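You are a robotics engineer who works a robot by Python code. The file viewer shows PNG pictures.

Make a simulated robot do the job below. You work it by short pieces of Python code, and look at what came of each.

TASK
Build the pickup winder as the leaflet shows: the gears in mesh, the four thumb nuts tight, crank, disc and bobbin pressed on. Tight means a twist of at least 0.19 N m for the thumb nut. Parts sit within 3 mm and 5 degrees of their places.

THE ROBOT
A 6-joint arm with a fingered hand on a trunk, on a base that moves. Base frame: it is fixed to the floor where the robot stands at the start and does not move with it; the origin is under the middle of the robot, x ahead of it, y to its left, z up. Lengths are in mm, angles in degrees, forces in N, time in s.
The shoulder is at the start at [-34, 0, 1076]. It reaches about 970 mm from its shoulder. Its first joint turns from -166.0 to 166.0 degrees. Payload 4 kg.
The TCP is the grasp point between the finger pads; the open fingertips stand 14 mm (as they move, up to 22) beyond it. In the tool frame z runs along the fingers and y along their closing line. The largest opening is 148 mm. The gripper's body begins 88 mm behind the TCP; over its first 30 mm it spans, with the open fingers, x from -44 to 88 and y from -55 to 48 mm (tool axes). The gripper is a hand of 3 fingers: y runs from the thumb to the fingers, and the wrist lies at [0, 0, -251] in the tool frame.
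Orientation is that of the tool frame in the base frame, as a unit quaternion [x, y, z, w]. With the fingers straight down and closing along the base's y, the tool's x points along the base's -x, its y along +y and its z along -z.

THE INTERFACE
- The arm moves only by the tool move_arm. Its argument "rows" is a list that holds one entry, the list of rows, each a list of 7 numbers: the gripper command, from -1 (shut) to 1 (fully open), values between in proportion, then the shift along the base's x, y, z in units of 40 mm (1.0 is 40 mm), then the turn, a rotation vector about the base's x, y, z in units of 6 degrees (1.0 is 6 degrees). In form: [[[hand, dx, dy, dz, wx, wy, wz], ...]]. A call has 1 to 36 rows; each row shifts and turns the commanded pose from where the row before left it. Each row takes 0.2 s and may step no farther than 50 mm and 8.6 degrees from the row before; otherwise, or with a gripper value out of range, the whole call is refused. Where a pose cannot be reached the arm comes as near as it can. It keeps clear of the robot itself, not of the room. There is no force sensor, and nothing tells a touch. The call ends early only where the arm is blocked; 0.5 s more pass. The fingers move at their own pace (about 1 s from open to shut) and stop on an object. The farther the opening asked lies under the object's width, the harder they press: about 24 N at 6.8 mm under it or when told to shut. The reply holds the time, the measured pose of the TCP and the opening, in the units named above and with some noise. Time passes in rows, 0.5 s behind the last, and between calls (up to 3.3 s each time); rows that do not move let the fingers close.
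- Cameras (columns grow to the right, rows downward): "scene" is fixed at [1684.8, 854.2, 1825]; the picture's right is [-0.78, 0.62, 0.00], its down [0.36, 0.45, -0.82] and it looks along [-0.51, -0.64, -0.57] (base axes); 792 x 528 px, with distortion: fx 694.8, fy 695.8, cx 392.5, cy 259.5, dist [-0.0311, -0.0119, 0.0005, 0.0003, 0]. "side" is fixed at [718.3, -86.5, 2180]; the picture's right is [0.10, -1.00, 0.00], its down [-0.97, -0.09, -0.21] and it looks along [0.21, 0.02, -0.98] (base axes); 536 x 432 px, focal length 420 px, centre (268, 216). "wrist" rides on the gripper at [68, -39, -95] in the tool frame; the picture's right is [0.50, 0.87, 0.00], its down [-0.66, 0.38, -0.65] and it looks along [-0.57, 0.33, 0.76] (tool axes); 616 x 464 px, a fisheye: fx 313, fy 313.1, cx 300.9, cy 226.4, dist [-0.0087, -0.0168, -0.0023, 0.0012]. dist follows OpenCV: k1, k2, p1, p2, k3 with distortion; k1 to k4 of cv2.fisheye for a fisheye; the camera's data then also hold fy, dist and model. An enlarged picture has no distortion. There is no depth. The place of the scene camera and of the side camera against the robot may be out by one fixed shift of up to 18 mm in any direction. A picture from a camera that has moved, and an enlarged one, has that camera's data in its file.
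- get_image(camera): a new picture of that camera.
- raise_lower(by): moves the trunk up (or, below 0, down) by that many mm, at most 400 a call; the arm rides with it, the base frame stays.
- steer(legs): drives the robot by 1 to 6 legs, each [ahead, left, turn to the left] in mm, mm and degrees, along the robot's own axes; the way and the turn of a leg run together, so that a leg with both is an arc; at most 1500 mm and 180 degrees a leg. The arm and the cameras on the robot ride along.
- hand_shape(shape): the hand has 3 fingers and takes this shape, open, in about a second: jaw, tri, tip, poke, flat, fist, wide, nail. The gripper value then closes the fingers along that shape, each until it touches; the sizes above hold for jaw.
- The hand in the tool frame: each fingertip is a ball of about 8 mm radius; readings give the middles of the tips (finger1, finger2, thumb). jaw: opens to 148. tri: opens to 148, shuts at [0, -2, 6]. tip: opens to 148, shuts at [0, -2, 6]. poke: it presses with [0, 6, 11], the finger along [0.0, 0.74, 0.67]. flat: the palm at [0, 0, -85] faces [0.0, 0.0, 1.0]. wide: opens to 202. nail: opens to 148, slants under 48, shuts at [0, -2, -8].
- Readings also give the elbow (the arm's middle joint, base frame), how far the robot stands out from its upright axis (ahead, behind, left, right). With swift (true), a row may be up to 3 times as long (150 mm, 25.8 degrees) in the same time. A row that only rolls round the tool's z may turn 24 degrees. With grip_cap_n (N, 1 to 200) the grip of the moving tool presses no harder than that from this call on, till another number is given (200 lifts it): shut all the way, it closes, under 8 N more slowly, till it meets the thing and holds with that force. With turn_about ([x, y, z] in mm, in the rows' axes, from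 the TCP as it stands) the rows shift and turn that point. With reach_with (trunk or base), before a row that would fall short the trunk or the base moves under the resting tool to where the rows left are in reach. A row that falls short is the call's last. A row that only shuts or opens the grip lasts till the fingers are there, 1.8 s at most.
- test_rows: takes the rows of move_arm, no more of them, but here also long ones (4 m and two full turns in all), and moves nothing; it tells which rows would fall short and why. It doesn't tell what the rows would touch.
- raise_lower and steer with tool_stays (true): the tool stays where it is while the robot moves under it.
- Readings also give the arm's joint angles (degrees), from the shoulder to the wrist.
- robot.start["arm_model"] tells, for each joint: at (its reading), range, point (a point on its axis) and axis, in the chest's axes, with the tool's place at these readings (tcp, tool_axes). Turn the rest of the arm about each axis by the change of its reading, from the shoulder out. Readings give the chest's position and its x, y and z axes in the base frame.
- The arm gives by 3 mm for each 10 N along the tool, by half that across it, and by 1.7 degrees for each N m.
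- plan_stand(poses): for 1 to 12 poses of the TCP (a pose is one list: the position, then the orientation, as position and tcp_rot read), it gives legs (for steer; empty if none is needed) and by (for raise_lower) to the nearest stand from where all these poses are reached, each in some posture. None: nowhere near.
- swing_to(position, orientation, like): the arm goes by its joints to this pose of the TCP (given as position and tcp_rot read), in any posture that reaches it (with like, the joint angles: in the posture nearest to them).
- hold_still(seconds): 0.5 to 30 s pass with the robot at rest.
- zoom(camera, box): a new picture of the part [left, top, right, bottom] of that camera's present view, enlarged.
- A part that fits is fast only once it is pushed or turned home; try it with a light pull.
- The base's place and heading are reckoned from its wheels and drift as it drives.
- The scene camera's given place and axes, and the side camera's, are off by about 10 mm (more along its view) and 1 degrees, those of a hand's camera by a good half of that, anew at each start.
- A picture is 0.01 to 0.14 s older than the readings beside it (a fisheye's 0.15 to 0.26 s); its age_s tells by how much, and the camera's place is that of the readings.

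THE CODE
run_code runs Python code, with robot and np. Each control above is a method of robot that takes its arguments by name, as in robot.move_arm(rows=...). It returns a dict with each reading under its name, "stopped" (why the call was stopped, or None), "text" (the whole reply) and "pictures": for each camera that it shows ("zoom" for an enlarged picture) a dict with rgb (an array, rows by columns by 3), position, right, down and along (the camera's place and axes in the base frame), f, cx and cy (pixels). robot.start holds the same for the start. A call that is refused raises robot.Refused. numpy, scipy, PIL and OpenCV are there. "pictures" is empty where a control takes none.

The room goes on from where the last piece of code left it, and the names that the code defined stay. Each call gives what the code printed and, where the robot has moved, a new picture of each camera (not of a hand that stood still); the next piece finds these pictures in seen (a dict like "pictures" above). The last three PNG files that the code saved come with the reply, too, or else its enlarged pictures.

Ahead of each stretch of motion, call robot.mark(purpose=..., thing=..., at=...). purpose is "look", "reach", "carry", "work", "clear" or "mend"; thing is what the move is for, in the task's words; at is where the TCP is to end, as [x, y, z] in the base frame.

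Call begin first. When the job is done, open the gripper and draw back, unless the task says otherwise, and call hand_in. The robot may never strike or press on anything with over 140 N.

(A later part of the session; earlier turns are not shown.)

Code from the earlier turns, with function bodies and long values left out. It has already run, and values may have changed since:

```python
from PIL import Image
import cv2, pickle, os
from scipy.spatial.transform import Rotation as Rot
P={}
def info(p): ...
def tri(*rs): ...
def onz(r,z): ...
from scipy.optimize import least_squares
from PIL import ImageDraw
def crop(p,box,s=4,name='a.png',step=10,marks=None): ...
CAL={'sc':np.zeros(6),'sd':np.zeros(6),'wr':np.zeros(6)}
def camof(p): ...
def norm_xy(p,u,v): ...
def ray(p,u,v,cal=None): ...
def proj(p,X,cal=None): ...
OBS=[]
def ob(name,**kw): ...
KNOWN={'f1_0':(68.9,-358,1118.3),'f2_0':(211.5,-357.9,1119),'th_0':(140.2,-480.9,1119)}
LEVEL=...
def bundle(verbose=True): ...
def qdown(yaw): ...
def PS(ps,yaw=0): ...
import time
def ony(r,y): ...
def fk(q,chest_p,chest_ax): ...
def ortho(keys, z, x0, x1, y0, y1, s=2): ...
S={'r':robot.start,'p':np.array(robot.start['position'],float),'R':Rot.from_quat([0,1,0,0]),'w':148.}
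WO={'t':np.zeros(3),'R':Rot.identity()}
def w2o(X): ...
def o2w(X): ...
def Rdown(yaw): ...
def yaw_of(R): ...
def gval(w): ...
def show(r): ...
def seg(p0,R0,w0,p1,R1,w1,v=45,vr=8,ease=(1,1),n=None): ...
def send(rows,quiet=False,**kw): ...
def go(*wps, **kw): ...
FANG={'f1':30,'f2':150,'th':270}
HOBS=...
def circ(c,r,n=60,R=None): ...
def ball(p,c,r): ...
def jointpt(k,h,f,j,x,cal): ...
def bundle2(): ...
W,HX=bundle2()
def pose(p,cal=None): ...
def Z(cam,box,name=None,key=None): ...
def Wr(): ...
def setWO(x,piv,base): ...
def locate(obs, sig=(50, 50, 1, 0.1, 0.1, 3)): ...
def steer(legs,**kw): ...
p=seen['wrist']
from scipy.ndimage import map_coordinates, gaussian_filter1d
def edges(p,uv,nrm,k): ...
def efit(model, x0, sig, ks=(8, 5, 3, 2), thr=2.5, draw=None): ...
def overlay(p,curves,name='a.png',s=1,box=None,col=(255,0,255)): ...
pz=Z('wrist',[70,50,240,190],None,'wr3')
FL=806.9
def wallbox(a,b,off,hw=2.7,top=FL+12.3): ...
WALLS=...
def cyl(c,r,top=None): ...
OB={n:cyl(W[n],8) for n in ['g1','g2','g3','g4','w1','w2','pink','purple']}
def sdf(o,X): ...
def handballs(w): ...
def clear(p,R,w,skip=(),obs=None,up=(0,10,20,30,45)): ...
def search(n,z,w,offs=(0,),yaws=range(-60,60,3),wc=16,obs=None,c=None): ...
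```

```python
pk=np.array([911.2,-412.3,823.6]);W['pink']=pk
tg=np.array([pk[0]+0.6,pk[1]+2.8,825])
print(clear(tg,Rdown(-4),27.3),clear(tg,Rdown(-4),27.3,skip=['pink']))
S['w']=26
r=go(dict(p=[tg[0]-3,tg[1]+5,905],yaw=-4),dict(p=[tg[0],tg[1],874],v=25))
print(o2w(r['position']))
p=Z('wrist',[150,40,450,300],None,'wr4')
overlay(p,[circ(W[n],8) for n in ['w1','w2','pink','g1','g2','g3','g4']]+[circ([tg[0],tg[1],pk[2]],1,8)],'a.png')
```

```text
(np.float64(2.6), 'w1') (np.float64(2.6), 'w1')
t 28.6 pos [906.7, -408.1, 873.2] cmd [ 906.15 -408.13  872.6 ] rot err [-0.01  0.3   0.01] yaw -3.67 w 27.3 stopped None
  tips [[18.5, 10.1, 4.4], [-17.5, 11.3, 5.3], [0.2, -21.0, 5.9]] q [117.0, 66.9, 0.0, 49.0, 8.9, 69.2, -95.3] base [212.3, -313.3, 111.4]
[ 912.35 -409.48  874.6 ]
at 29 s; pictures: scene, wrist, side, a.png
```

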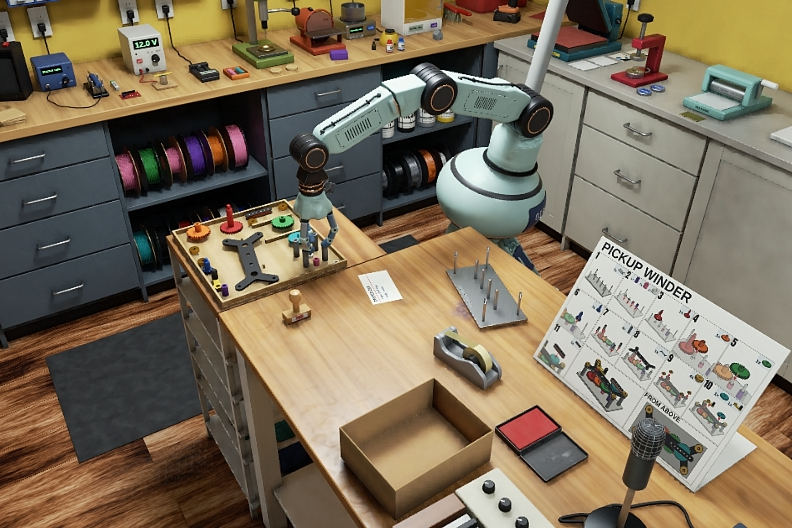

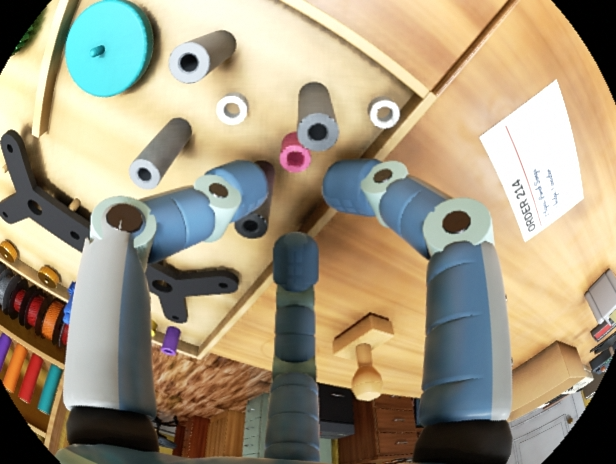

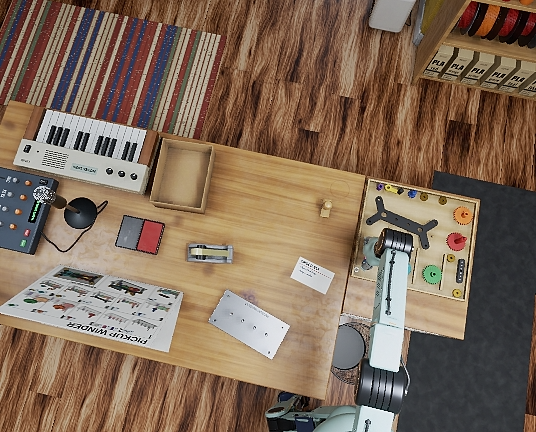

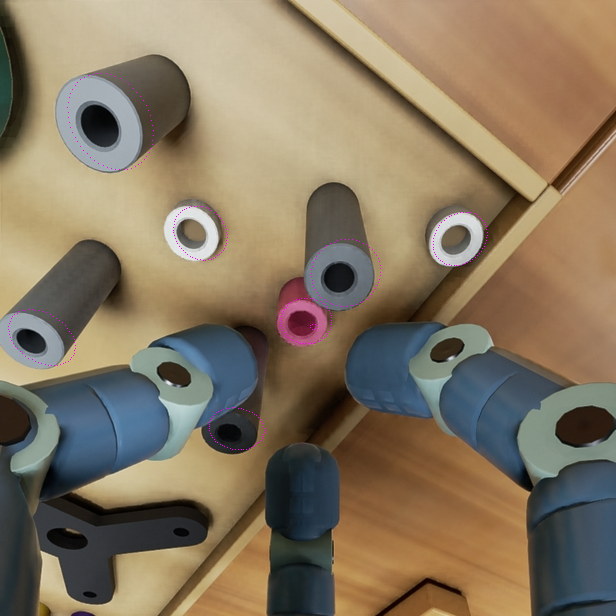

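```python
def relocate(feats,sig=(10,10,2,0.3,0.3,1),ks=(10,6,3,2)):
    base=(WO['R'],WO['t'].copy()); piv=o2w(S['r']['position'])
    def m(x): setWO(x,piv,base); return feats
    x,q=efit(m,np.zeros(6),sig,ks=ks); setWO(x,piv,base)
    print('reloc',x,q,'| WO rot',np.degrees(WO['R'].as_rotvec()),'tcp world',o2w(S['r']['position']),'odom',S['r']['position']); return x
# parts from the two fixed cameras only
for n in ['w1','w2','pink','g1','g2','g3','g4']:
    x,q=efit(lambda x:[(P[k],circ(x[:3],8)) for k in('sd_t2','sc_t2')],W[n],[2,2,2],ks=(3,2))
    print(n,x,x-W[n],q)
N7=['w1','w2','pink','g1','g2','g3']
relocate([(P['wr4'],circ(W[n],8)) for n in N7])
overlay(P['wr4'],[circ(W[n],8) for n in N7+['g4']],'a.png')
```

```text
w1 [ 903.84 -451.68  813.63] [ 0.14 -0.11 -0.1 ] inl 100/120 med 0.16
w2 [ 870.66 -380.06  813.9 ] [-0.02  0.39 -0.18] inl 91/120 med 0.31
pink [ 911.15 -411.86  823.91] [-0.05  0.44  0.31] inl 106/120 med 0.25
g1 [ 874.62 -471.2   855.6 ] [ 0.25  0.17 -0.16] inl 116/120 med 0.19
g2 [ 881.04 -416.25  855.86] [0.23 0.01 0.1 ] inl 118/120 med 0.20
g3 [ 929.6  -477.49  855.77] [ 0.02 -0.07 -0.06] inl 120/120 med 0.17
g4 [ 936.06 -422.63  856.  ] [ 0.16 -0.1   0.08] inl 118/120 med 0.21
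reloc [-0.89  1.21 -1.84  0.6  -0.52  0.14] inl 271/360 med 0.45 | WO rot [ 0.8  -0.69 -0.18] tcp world [ 911.46 -408.27  872.76] odom [906.7, -408.1, 873.2]
at 29 s; pictures: a.png
```

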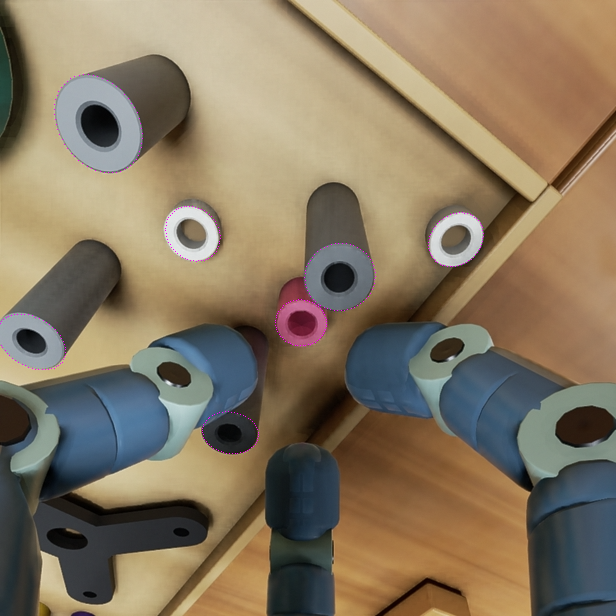

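```python
def center(k,c,r,ks=(4,3,2)):
    p=P[k] if isinstance(k,str) else k
    x,q=efit(lambda x:[(p,circ([x[0],x[1],c[2]],x[2]))],[c[0],c[1],r],[5,5,1],ks=ks)
    return proj(p,[x[0],x[1],c[2]]),x,q
OBS=[o for o in OBS if not(o[0] in('sd_t2','sc_t2') and o[1] in N7+['g4'])]
for n in N7+['g4']:
    for k in('sd_t2','sc_t2')+(('wr4',) if n!='g4' else ()):
        uv,x,q=center(k,W[n],8); OBS.append((k,n,tuple(uv)))
# wr3 was taken at the same stand, before this last correction
_t,_R=WO['t'].copy(),WO['R']
base=(WO['R'],WO['t'].copy())
locate([(P['wr3'],n,uv) for n,uv in dict(g1=(121,203),g2=(370,339),g3=(118,401),g4=(328,497),w1=(299,311),w2=(554,316),pink=(418,399)).items()],sig=(9,9,5,1,1,3))
for n in N7+['g4']:
    uv,x,q=center('wr3',W[n],8); OBS.append(('wr3',n,tuple(uv)))
WO['t'],WO['R']=_t,_R
P['wr4raw']=dict(seen['wrist'])
STAND={'wr3':1,'wr4':1}; SHOT={'wr0':0,'wr_base0':0,'wr_tray0':0,'wr_tray1':0,'wr1_a':1,'wr1_f':1,'wr1_th':1,'wr1_f1':1,'wr3':2,'wr4':3}
STX={1:np.array([5.,0,-0.3])}
from scipy.sparse import lil_matrix
def bundle3(verbose=True):
    names=sorted({n for _,n,_ in OBS}); ix={n:i for i,n in enumerate(names)}
    X0=[W[n] if n in W else tri(*[ray(k,*uv) for k,m,uv in OBS if m==n])[0] for n in names]
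    keys=sorted({k for k,_,_ in OBS}); ns=max(STAND.values()); nh=max(SHOT.values())+1
    grp={k:([ix[n] for kk,n,_ in OBS if kk==k],np.array([uv for kk,_,uv in OBS if kk==k],float)) for k in keys}
    i1=38;i2=i1+3*ns;i3=i2+6*nh
    Q={k:{a:b for a,b in P[k].items() if a!='WO'} for k in keys}
    def setup(x):
        for k in keys:
            if k in SHOT:
                e=x[i2+6*SHOT[k]:][:6]; piv=np.array(Q[k]['position'])+120*np.array(Q[k]['along']); R=Rot.from_rotvec(np.radians(e[3:])); t=piv-R.apply(piv)+e[:3]
                if k in STAND:
                    s=x[i1+3*(STAND[k]-1):][:3]; Rs=Rot.from_euler('z',s[2],degrees=True); c=np.array([750,-250,0.])
                    t=Rs.apply(t-c)+c+[s[0],s[1],0]; R=Rs*R
                Q[k]['WO']={'R':R,'t':t}
    def res(x):
        cal={'sc':x[:6],'sd':x[6:12],'wr':x[12:18]}; X=x[i3:].reshape(-1,3); r=[]; setup(x)
        for k in keys:
            i,uv=grp[k]; r.append((proj(Q[k],X[i],cal)-uv).ravel()/0.6)
        for k,h,f,j,uv in HOBS: r.append((proj(k,jointpt(k,h,f,j,x[18:38],cal),cal)-uv)/(3.0 if k[:3]=='wr1' else 1.5))
        r.append(x[:18]/np.array([15,15,18,1,1,1]*2+[4,4,4,.6,.6,.6]))
        r.append((x[i2:i3].reshape(-1,6)/[.4,.4,.4,.15,.15,.15]).ravel())
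        for n,v in KNOWN.items(): r.append((X[ix[n]]-v)/1.5)
        for L in LEVEL:
            z=X[[ix[n] for n in L],2]; r.append((z-z.mean())/0.2)
        return np.concatenate(r)
    s=least_squares(res,np.concatenate([CAL['sc'],CAL['sd'],CAL['wr'],HX,np.ravel([STX[i+1] for i in range(ns)]),np.zeros(6*nh),np.ravel(X0)]),loss='soft_l1',max_nfev=25)
    x=s.x; setup(x); CAL.update(sc=x[:6],sd=x[6:12],wr=x[12:18]); X=x[i3:].reshape(-1,3)
    for i in range(ns): STX[i+1]=x[i1+3*i:][:3]
    for k in keys:
        if 'WO' in Q[k]: P[k]['WO']=Q[k]['WO']
    W.update({n:X[ix[n]] for n in names})
    print(CAL,s.cost,STX); print(x[i2:i3].reshape(-1,6))
    for k in keys: i,uv=grp[k]; print(k,'%.2f'%np.sqrt(((proj(k,X[i])-uv)**2).mean()),end='; ')
    return x
def useStand(i):
    s=STX[i]; Rs=Rot.from_euler('z',s[2],degrees=True); c=np.array([750,-250,0.]); WO['R']=Rs; WO['t']=c-Rs.apply(c)+[s[0],s[1],0]
t0=time.time(); xx=bundle3(); useStand(1); print(time.time()-t0)
for n in N7+['g4','ax1','ax2','ax3','ax4','c1','k1','studC']: print(n,W[n],end='; ')
print(o2w(S['r']['position']))
```

```text
corr [ 0.8  -1.17  0.68 -0.55 -0.11  0.04] res [[-0.3, -0.3], [0.4, -0.4], [-0.1, 0.3], [1.4, 0.6], [1.9, -0.7], [-1.3, 0.9], [-1.8, -0.2]]
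{'sc': array([-9.24,  1.23, -5.57,  0.61,  0.8 , -0.03]), 'sd': array([ 14.62,  -7.37, -17.05,  -0.17,   0.05,  -0.37]), 'wr': array([ 2.24, -0.24,  0.82,  0.3 , -0.58, -0.27])} 71.57409816339751 {1: array([ 3.93,  0.73, -0.25])}
[[ 0.07  0.31 -0.04  0.   -0.04  0.1 ]
 [-0.9  -0.21  0.35 -0.09  0.26 -0.16]
 [ 0.28 -0.54  0.21 -0.09 -0.11 -0.01]
 [-0.28  0.54 -0.32  0.22 -0.03  0.02]]
sc_base 0.45; sc_corner 0.38; sc_hand0 0.08; sc_t1 0.26; sc_t2 0.22; sc_t3 0.35; sd_base 0.43; sd_card 0.28; sd_corner 0.42; sd_t1 0.39; sd_t2 0.31; sd_t3 0.32; sd_t4 0.33; wr1_a 0.35; wr1_f 0.31; wr3 0.13; wr4 0.21; wr_base0 0.54; wr_tray0 2.14; wr_tray1 0.44; 6.766890287399292
w1 [ 901.74 -452.    813.77]; w2 [ 868.51 -380.47  813.98]; pink [ 908.94 -412.07  823.82]; g1 [ 872.82 -470.97  855.9 ]; g2 [ 879.13 -415.99  855.96]; g3 [ 927.59 -477.31  856.  ]; g4 [ 933.98 -422.43  856.01]; ax1 [ 635.38 -107.73  866.82]; ax2 [652.84 -68.54 866.86]; ax3 [669.8  -29.61 867.09]; ax4 [686.74   9.07 867.13]; c1 [ 668.05 -180.26  811.1 ]; k1 [ 778.73 -287.16  800.91]; studC [740.1   23.16 876.22]; [ 909.94 -408.05  873.2 ]
at 29 s; pictures: none, as the robot has not moved
```

```python
def rebuild():
    for k,b_ in dict(oNL=('sd_t2',37,289),oFL=('sd_t1',51,41),oFR=('sd_t4',467,131),oNR=('sd_t3',394,428),d1f=('sd_t3',112,109),d2f=('sd_t3',271,145),d1n=('sd_t3',81,322),d2n=('sd_t3',245,359)).items(): W[k]=onz(ray(*b_),FL+12.3)
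    OB.update({'wL':wallbox(W['oNL'],W['oFL'],-2.7),'wF':wallbox(W['oFL'],W['oFR'],-2.7),'wR':wallbox(W['oFR'],W['oNR'],-2.7),'wN':wallbox(W['oNR'],W['oNL'],-2.7),'d1':wallbox(W['d1n'],W['d1f'],0,5.2),'d2':wallbox(W['d2n'],W['d2f'],0,5.2)})
    for n in OB:
        if OB[n][0]=='cyl' and n in W: OB[n]=('cyl',W[n][:2].copy(),OB[n][2],OB[n][3])
rebuild()
def grip(w=0,cap=None,n=1):
    kw={} if cap is None else {'grip_cap_n':cap}
    return send([[gval(w),0,0,0,0,0,0]]*n,**kw)
cur=o2w(S['p']); print(cur)
r=go(dict(p=[cur[0],cur[1]-1.3,860],v=20),dict(p=[cur[0],cur[1]-1.3,825.5],v=14))
r=grip(0,10)
p=Z('wrist',[220,120,380,280],'a.png','wr5')
p=Z('scene',[270,205,360,275],'b.png','sc5')
```

```text
[ 909.39 -408.08  872.6 ]
t 30.1 pos [906.3, -409.3, 825.2] cmd [ 906.15 -409.43  825.5 ] rot err [-0.01  0.3   0.01] yaw -3.67 w 27.3 stopped None
  tips [[18.5, 10.1, 4.4], [-17.5, 11.3, 5.3], [0.2, -21.0, 5.9]] q [116.4, 70.4, 0.0, 49.9, 9.3, 64.8, -95.5] base [212.3, -313.3, 111.4]
t 31.3 pos [906.3, -409.5, 825.2] cmd [ 906.15 -409.43  825.5 ] rot err [-0.01  0.3   0.01] yaw -3.67 w 12.6 stopped None
  tips [[12.7, 6.7, 5.3], [-12.4, 7.0, 5.6], [0.1, -10.7, 4.4]] q [116.4, 70.4, 0.0, 49.9, 9.3, 64.8, -95.5] base [212.3, -313.3, 111.4]
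at 31 s; pictures: scene, wrist, side, a.png, b.png
```

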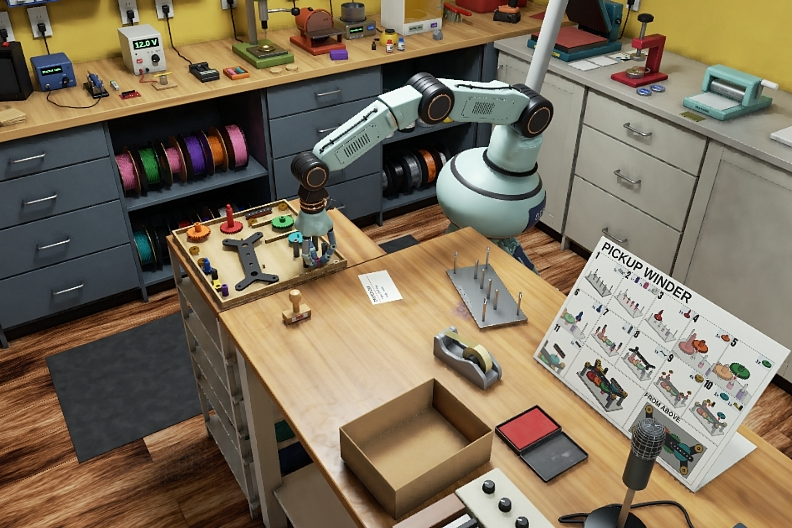

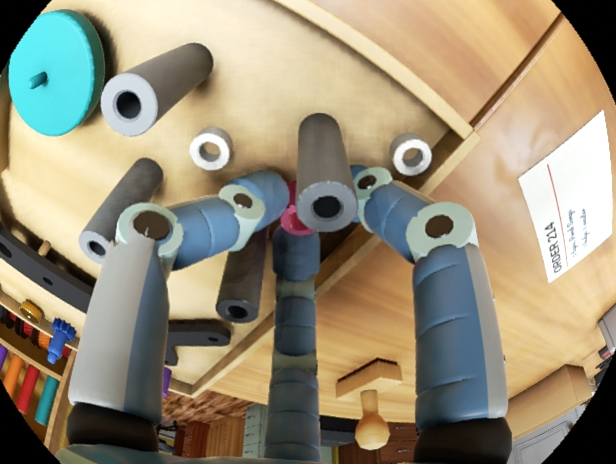

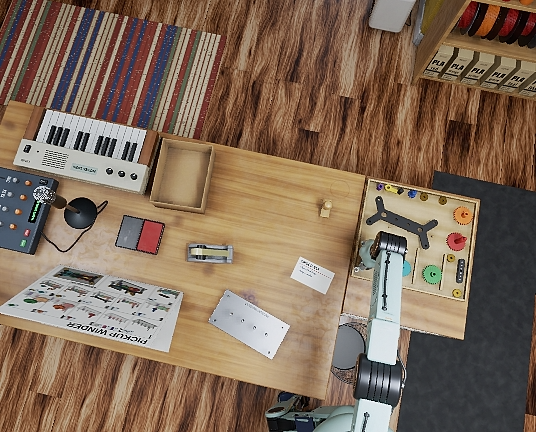

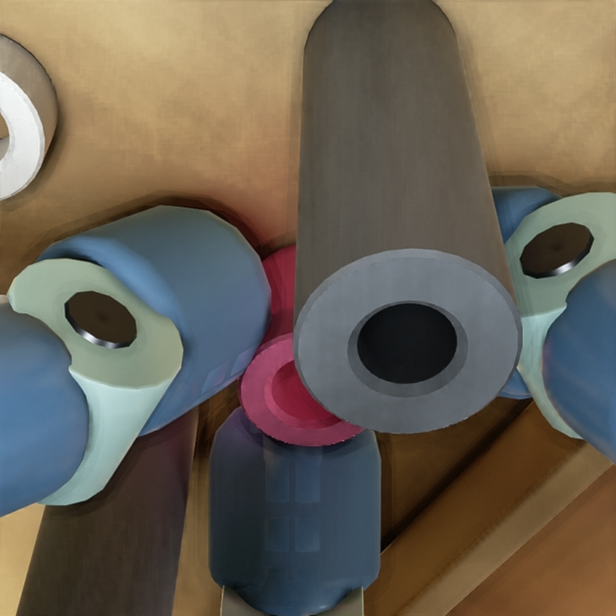

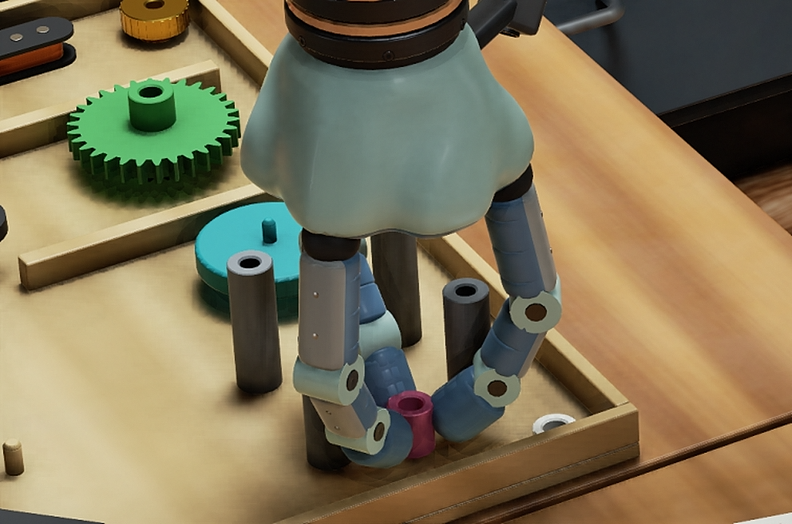

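```python
cur=o2w(S['p'])
a3=W['ax3']
robot.mark(purpose='carry',thing='pink spacer',at=[float(a3[0]),float(a3[1]),830])
off=Rdown(6).apply([0,2.4,0])
r=go(dict(p=[cur[0],cur[1],845],v=15),dict(p=[cur[0],cur[1],885],v=25),dict(p=[cur[0]-25,cur[1]+35,912]),dict(p=[a3[0]+15,a3[1]-30,912],yaw=6),dict(p=[a3[0]-off[0],a3[1]-off[1],893],v=20))
p=Z('wrist',[235,130,355,250],'a.png','wr6')
p=Z('scene',[430,225,540,300],'b.png','sc6')
```

```text
t 35.4 pos [665.8, -32.3, 893.2] cmd [665.16 -33.1  893.  ] rot err [-0.12  0.11 -0.29] yaw 5.96 w 12.6 stopped None
  tips [[12.7, 6.7, 5.3], [-11.0, 7.3, 5.2], [0.1, -10.7, 4.4]] q [77.3, 35.7, 0.0, 94.5, 12.5, 48.6, -69.8] base [212.3, -313.3, 111.4]
at 35 s; pictures: scene, wrist, side, a.png, b.png
```

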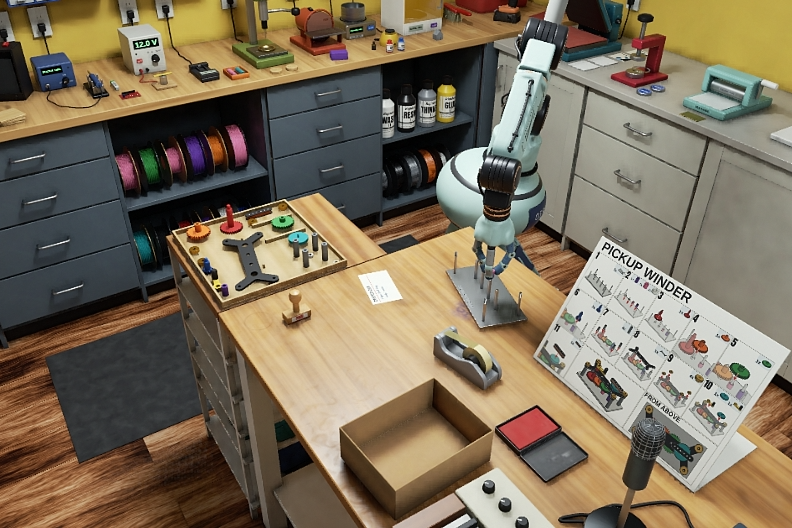

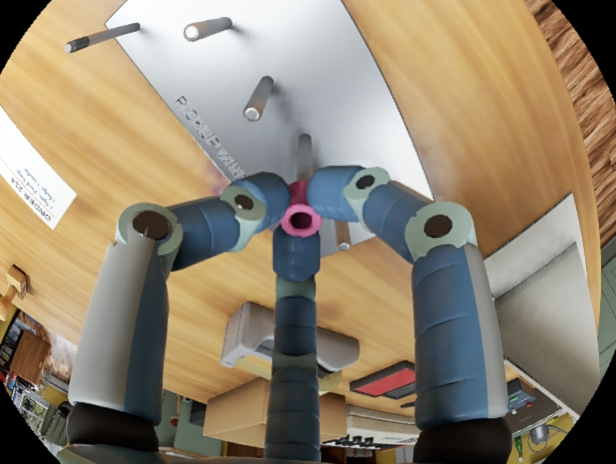

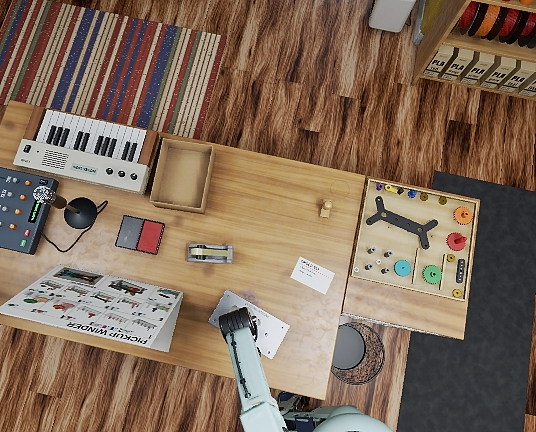

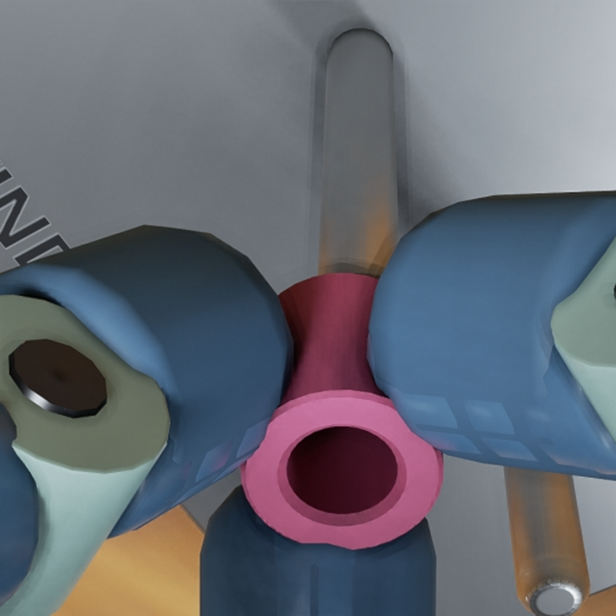

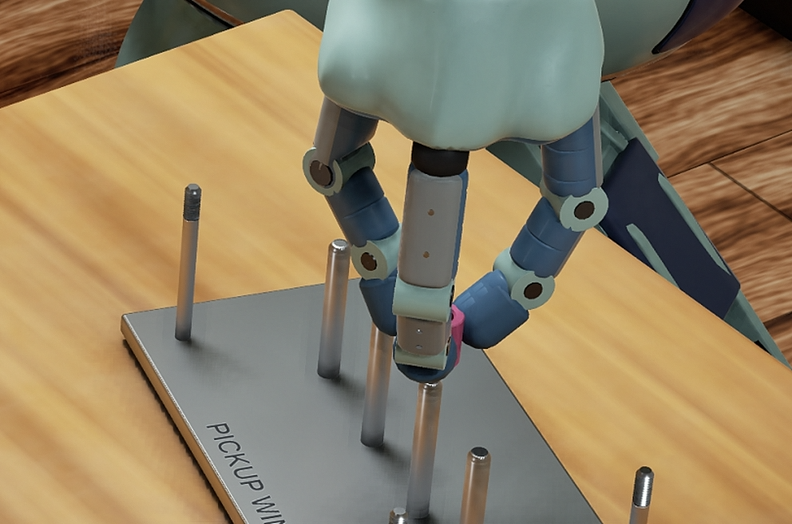

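```python
def sil(p,c0,c1,r,n=20):
    o,_=pose(p); c0=np.asarray(c0,float);c1=np.asarray(c1,float); a=(c1-c0)/np.linalg.norm(c1-c0)
    v=o-c0; v-=a*np.dot(v,a); D=np.linalg.norm(v); v/=D; t=np.cross(a,v); s=r/D; c=np.sqrt(1-s*s)
    L=np.linspace(0,1,n)[:,None]*(c1-c0)+c0
    return [L+r*(s*v+c*t),L+r*(s*v-c*t)]
def line(a,b,n=30): return np.linspace(0,1,n)[:,None]*(np.asarray(b,float)-a)+a
# plate: centre x,y, angle, top z, axle pitch, stud u, stud v, half length, half width, axle height, stud height
PL=np.array([661.3,-49.2,66.2,811.1,42.55,98.2,43.2,117.6,59.3,55.9,65.2])
def plp(u,v,z,pl=None):
    pl=PL if pl is None else pl; a=np.radians(pl[2]); return np.array([pl[0]+u*np.cos(a)-v*np.sin(a),pl[1]+u*np.sin(a)+v*np.cos(a),pl[3]+z])
def AX(i,z=0,pl=None): pl=PL if pl is None else pl; return plp((i-2.5)*pl[4],0,z,pl)
def ST(s,z=0,pl=None):
    pl=PL if pl is None else pl; u,v={'A':(-1,-1),'B':(-1,1),'C':(1,-1),'D':(1,1)}[s]; return plp(u*pl[5],v*pl[6],z,pl)
def platecurves(p,pl=None,ax=(1,2,3,4),st='ABCD',outline=True,z0=3):
    pl=PL if pl is None else pl; C=[]
    for i in ax: C+=sil(p,AX(i,z0,pl),AX(i,pl[9]-3,pl),4)+[circ(AX(i,pl[9],pl),2.5,16)]
    for s in st: C+=sil(p,ST(s,3,pl),ST(s,pl[10]-3,pl),3)
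    if outline:
        k=[plp(u*pl[7],v*pl[8],0,pl) for u,v in[(-1,-1),(1,-1),(1,1),(-1,1)]]
        C+=[line(k[i],k[(i+1)%4],50)[1:-1] for i in range(4)]
    return C
def toolpose():
    r=S['r']; return o2w(r['position']),WO['R']*Rot.from_quat(r['tcp_rot'])
def hidden(p,X,extra=(),grow=2.5):
    if camof(p)=='wr' and p.get('nohand'): return np.zeros(len(X),bool)
    t,R=toolpose(); B=handballs(max(S['r']['width'],8)); Cn=t+R.apply(B[:,:3]); rad=B[:,3]+grow
    if len(extra): extra=np.array(extra); Cn=np.vstack([Cn,extra[:,:3]]); rad=np.concatenate([rad,extra[:,3]])
    o,_=pose(p); d=X-o; L=np.linalg.norm(d,axis=1); d=d/L[:,None]
    s=np.clip(d@(Cn-o).T,0,L[:,None]); dist=np.linalg.norm(o+s[...,None]*d[:,None,:]-Cn[None],axis=-1)
    return (dist<rad).any(1)
def visible(p,curves,extra=(),minlen=4,grow=2.5):
    out=[]; h,w=p['rgb'].shape[:2]; o,R=pose(p)
    for C in curves:
        uv=proj(p,C); ok=~hidden(p,C,extra,grow)&(uv[:,0]>3)&(uv[:,0]<w-3)&(uv[:,1]>3)&(uv[:,1]<h-3)&(((C-o)@R)[:,2]>1)
        if p.get('model')=='fisheye': ok&=np.hypot(uv[:,0]-p['cx'],uv[:,1]-p['cy'])<310
        idx=np.where(ok)[0]
        for g in np.split(idx,np.where(np.diff(idx)>1)[0]+1):
            if len(g)>=minlen: out.append(C[g])
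    return out
for k in('wr6',): P[k]['WO']=WO
P['wr6raw']=Wr(); P['wr6a']=Z('wrist',[60,0,330,200])
t,R=toolpose(); ex=[[*(t+R.apply([0,2,z])),9] for z in(2,10,18)]
overlay(P['wr6raw'],visible(P['wr6raw'],platecurves(P['wr6raw']),ex),'a.png',2,(40,0,460,300))
overlay(P['wr6a'],visible(P['wr6a'],platecurves(P['wr6a']),ex),'b.png')
overlay(P['sc_base'],platecurves(P['sc_base']),'c.png')
```

```text
at 35 s; pictures: a.png, b.png, c.png
```

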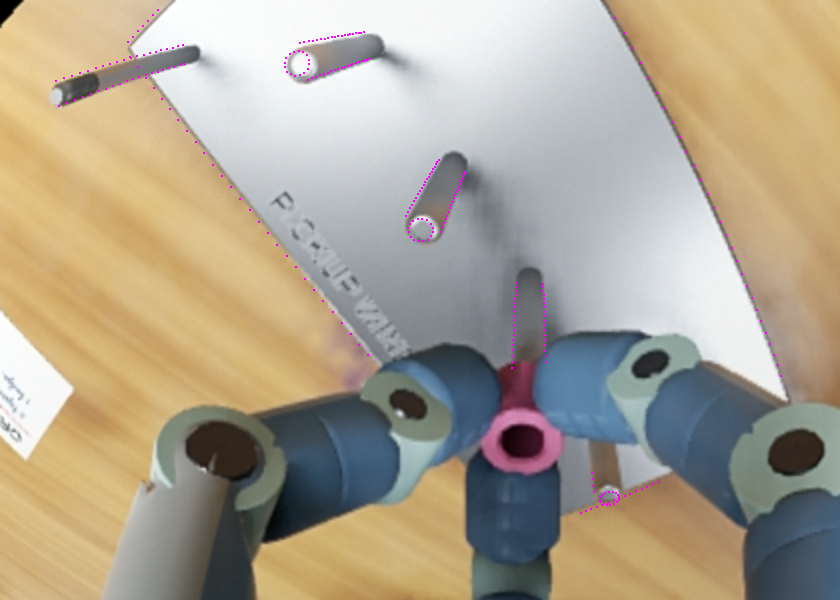

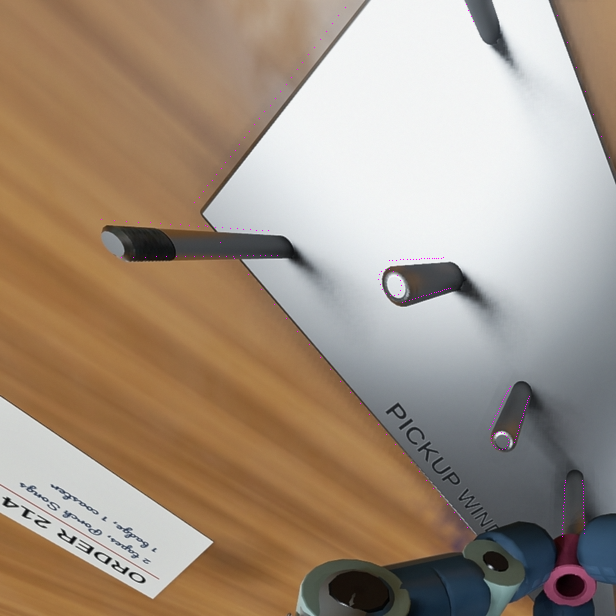

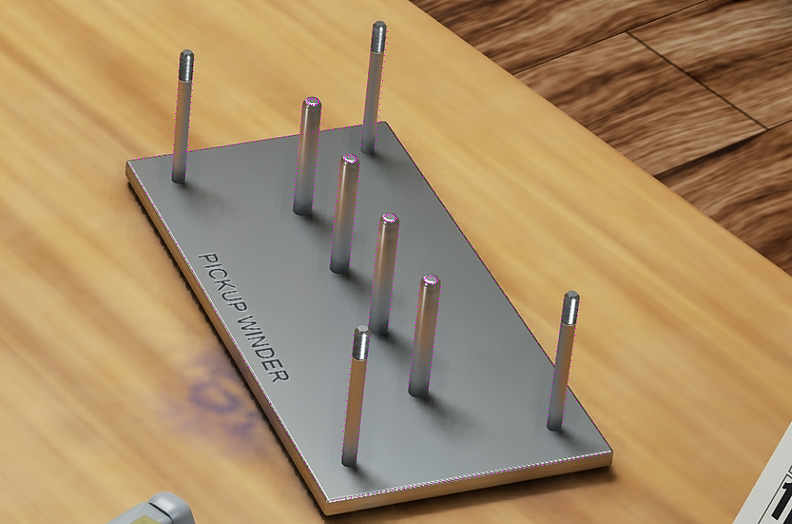

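```python
def m(x): 
    out=[]
    for k in('sc_base','sd_base'): out+=[(P[k],C) for C in platecurves(P[k],x)]
    out+=[(P['wr1_a'],C) for C in platecurves(P['wr1_a'],x,ax=(1,2),st='AB',outline=False)]
    out+=[(P['wr1_f'],C) for C in platecurves(P['wr1_f'],x,ax=(4,),st='',outline=False)]
    return out
x,q=efit(m,PL,[2,2,1,1,1,1,1,1,1,1,1],ks=(3,2)); print(x,q); PL=x
feats=[(p,C) for p in (P['wr6raw'],P['wr6a'],P['wr6']) for C in visible(p,platecurves(p,outline=(p is P['wr6raw'])),ex)]
_t,_R=WO['t'].copy(),WO['R']
relocate(feats,ks=(12,8,4,2))
overlay(P['wr6a'],visible(P['wr6a'],platecurves(P['wr6a']),ex),'a.png')
t,R=toolpose()
def ringmodel(p,h,ro=8,ri=4.4,rc=5.3):
    def mm(x):
        Rr=Rot.from_rotvec(np.radians([x[3],x[4],0])); c=x[:3]; b=c-Rr.apply([0,0,h])
        return [circ(c,ro,80,Rr),circ(b,ro,80,Rr),circ(c-Rr.apply([0,0,0.8]),ri,40,Rr)]
    return mm
x0=[*(t+R.apply([0.3,2.0,1.5])),0,0]
mm=ringmodel(P['wr6'],16.9)
overlay(P['wr6'],mm(np.array(x0))+visible(P['wr6'],platecurves(P['wr6']),ex),'b.png')
```

```text
[661.37 -49.17  66.26 811.27  42.45  98.19  43.02 117.83  59.38  55.6   65.2 ] inl 1156/1400 med 0.37
reloc [-0.31 -0.72  3.22 -0.14 -0.01 -0.04] inl 432/523 med 0.42 | WO rot [-0.14 -0.01 -0.29] tcp world [670.38 -31.93 896.42] odom [665.8, -32.3, 893.2]
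at 35 s; pictures: a.png, b.png
```

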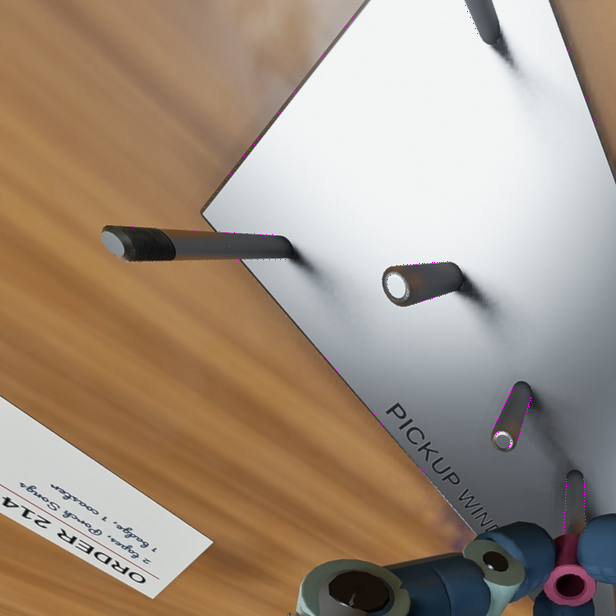

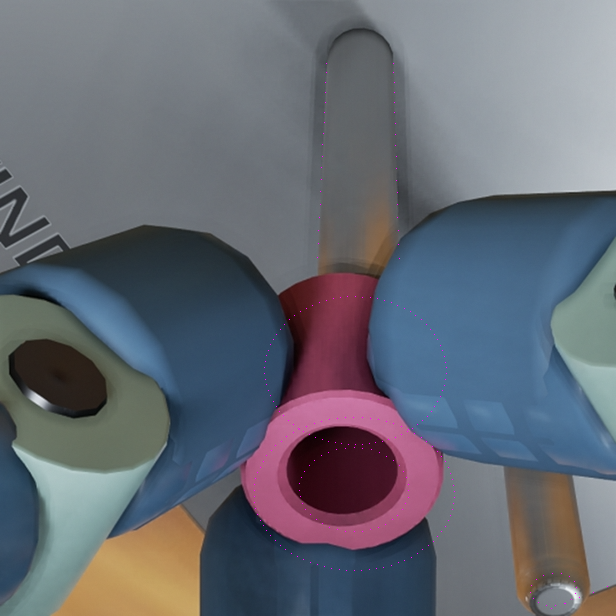

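```python
def arc(p,c,r,R=None,half=35,n=24,near=True):
    o,_=pose(p); v=(o-c) if R is None else R.inv().apply(o-c); a0=np.arctan2(v[1],v[0])+(0 if near else np.pi)
    t=a0+np.radians(np.linspace(-half,half,n)); q=np.stack([r*np.cos(t),r*np.sin(t),0*t],-1); return c+(q if R is None else R.apply(q))
def ringfit(p,uv,ztop,h,ro=8,rc=5.2,half=30,tilt=3,name='a.png',zs=3):
    c0=onz(ray(p,*uv),ztop)
    def mm(x):
        Rr=Rot.from_rotvec(np.radians([x[3],x[4],0])); c=x[:3]; b=c-Rr.apply([0,0,h])
        return [(p,circ(c,ro,80,Rr)),(p,arc(p,b,ro,Rr,half)),(p,circ(c,x[5],40,Rr))]
    x,q=efit(mm,[*c0,0,0,rc],[5,5,zs,tilt,tilt,0.3],ks=(7,4,3,2))
    Rr=Rot.from_rotvec(np.radians([x[3],x[4],0])); b=x[:3]-Rr.apply([0,0,h]); t,R=toolpose()
    print('top',x[:3],'tilt',x[3:5],'rc %.2f'%x[5],'bottom',b,q,'| in tool: top',R.inv().apply(x[:3]-t),'bottom',R.inv().apply(b-t))
    if name: overlay(p,[C for _,C in mm(x)],name)
    return x[:3],b
top,bot=ringfit(P['wr6'],(342,469),t[2]-1.5,16.9)
print('pin',AX(3,PL[9]),'offset',AX(3,PL[9])-bot)
overlay(P['sc6'],[circ(top,8),circ(bot,8)]+platecurves(P['sc6'],outline=False),'b.png',3,(340,260,540,440))
```

```text
top [668.17 -32.36 895.32] tilt [-0.06 -1.15] rc 4.98 bottom [668.51 -32.37 878.42] inl 88/144 med 0.21 | in tool: top [ 2.23 -0.2   1.11] bottom [ 1.86 -0.18 18.  ]
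pin [669.91 -29.74 866.87] offset [  1.4    2.63 -11.55]
at 35 s; pictures: a.png, b.png
```

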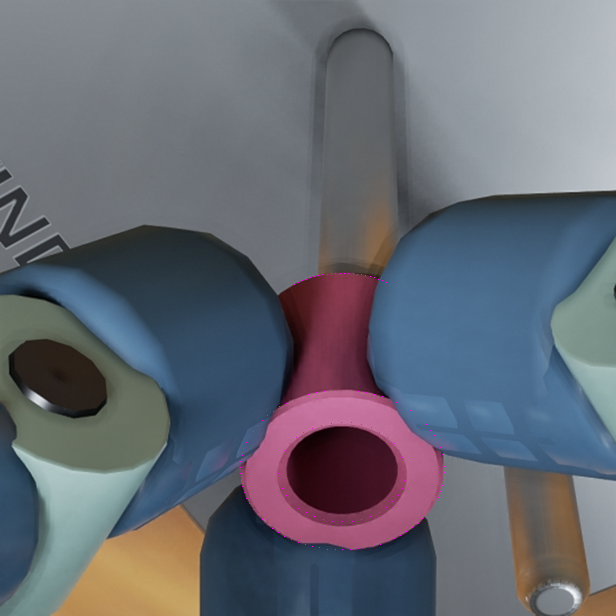

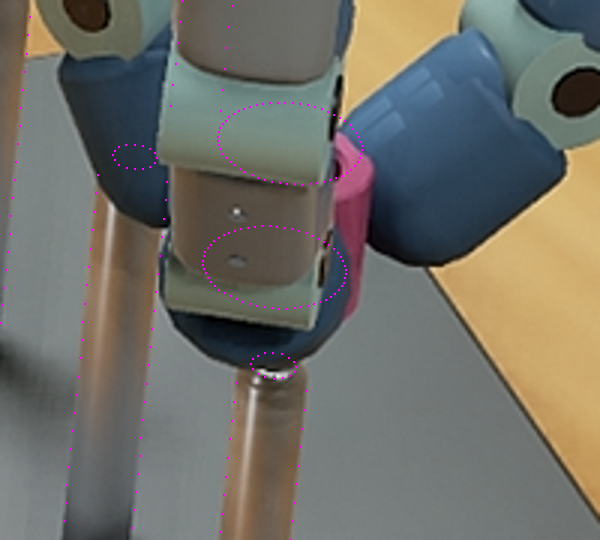

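```python
def still(s=0.5):
    r=robot.hold_still(seconds=s); S['r']=r; show(r); return r
WO['t'],WO['R']=_t,_R
still()
P['wr6raw']=Wr(); P['wr6a']=Z('wrist',[60,0,330,200]); Z('wrist',[235,130,355,250],None,'wr6'); Z('scene',[430,225,540,300],None,'sc6')
t,R=toolpose(); ex=[[*(t+R.apply([0,2,z])),9] for z in(2,10,18)]
feats=[(p,C) for p in (P['wr6raw'],P['wr6a'],P['wr6']) for C in visible(p,platecurves(p,outline=(p is P['wr6raw'])),ex)]
relocate(feats,ks=(12,8,4,2)); t,R=toolpose()
top,bot=ringfit(P['wr6'],(342,469),t[2]-1.5,16.9)
print('pin',AX(3,PL[9]),'offset',AX(3,PL[9])-bot)
overlay(P['sc6'],[circ(top,8),circ(bot,8)]+platecurves(P['sc6'],outline=False),'b.png',3,(340,260,540,440))
```

```text
t 35.9 pos [666.0, -32.7, 893.3] cmd [665.16 -33.1  893.  ] rot err [-0.12  0.11 -0.29] yaw 5.96 w 11.5 stopped None
  tips [[11.3, 6.7, 5.0], [-11.7, 6.6, 4.9], [-0.5, -10.6, 4.8]] q [77.3, 35.7, 0.0, 94.5, 12.5, 48.6, -69.9] base [212.3, -313.3, 111.4]
reloc [-1.05  1.08  1.89 -0.08 -0.03  0.02] inl 432/518 med 0.41 | WO rot [-0.08 -0.03 -0.23] tcp world [669.84 -30.52 895.19] odom [666.0, -32.7, 893.3]
top [667.62 -30.97 894.11] tilt [ 0.04 -1.15] rc 4.99 bottom [667.96 -30.96 877.21] inl 86/144 med 0.18 | in tool: top [ 2.25 -0.22  1.08] bottom [ 1.88 -0.19 17.98]
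pin [669.91 -29.74 866.87] offset [  1.96   1.22 -10.34]
at 36 s; pictures: scene, wrist, side, a.png, b.png
```

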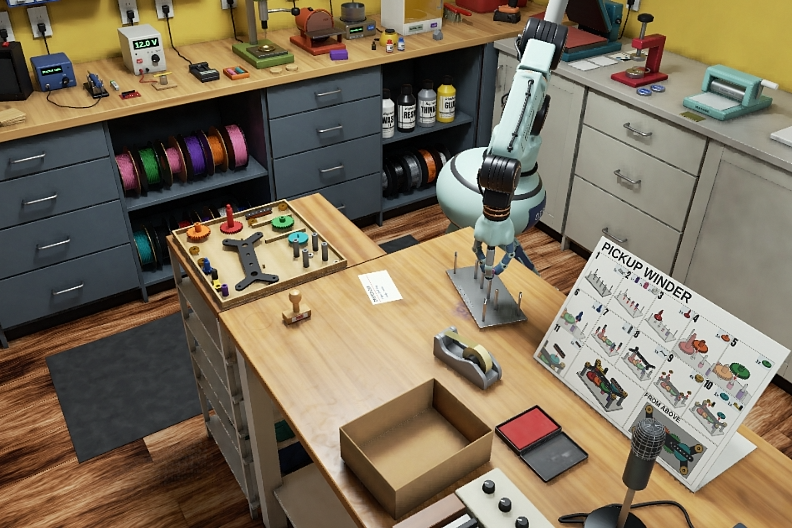

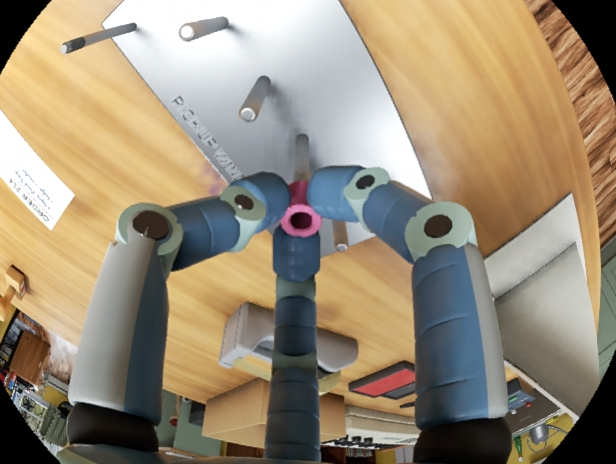

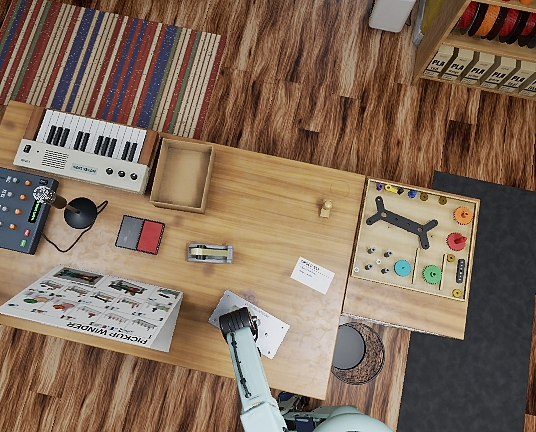

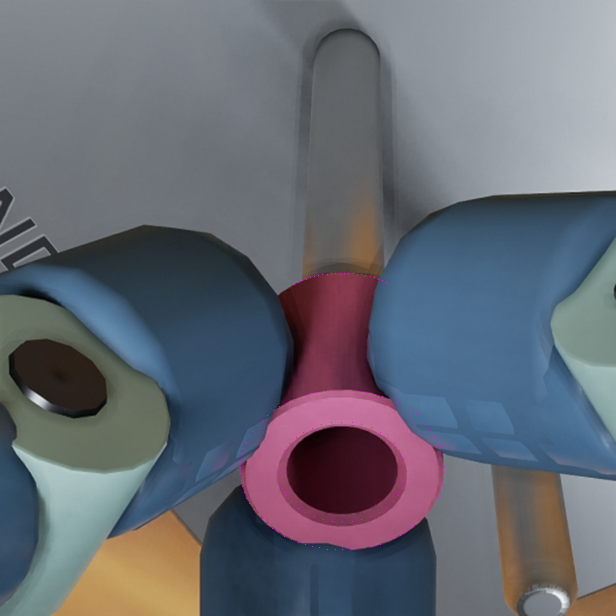

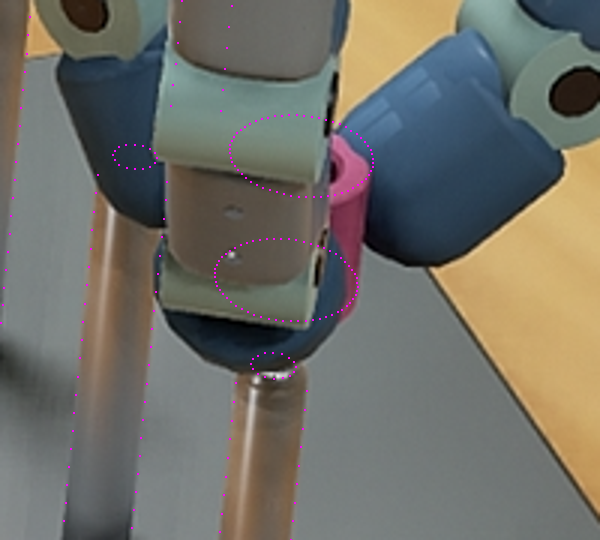

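```python
P['wr6b']=Z('wrist',[0,90,130,250]); P['wr6c']=Z('wrist',[50,0,280,140]); P['wr6d']=Z('wrist',[300,200,400,300])
Image.fromarray(np.hstack([P['wr6b']['rgb'],P['wr6c']['rgb']])).save('a.png')
crop(P['wr6c'],(0,60,616,616),2,'b.png',step=20)
for n in['pink','w1','w2','g1','g2','g3']: print(n,center('wr4',W[n],8)[1],center('wr3',W[n],8)[1])
```

```text
pink [ 908.95 -412.08    7.86] [ 908.94 -412.1     7.89]
w1 [ 901.65 -452.12    7.99] [ 901.79 -452.06    7.99]
w2 [ 868.51 -380.48    7.94] [ 868.42 -380.43    7.89]
g1 [ 872.86 -470.97    8.06] [ 872.8  -470.97    8.04]
g2 [ 879.14 -415.91    7.95] [ 879.15 -415.98    8.02]
g3 [ 927.62 -477.35    8.01] [ 927.63 -477.33    8.04]
at 36 s; pictures: a.png, b.png
```

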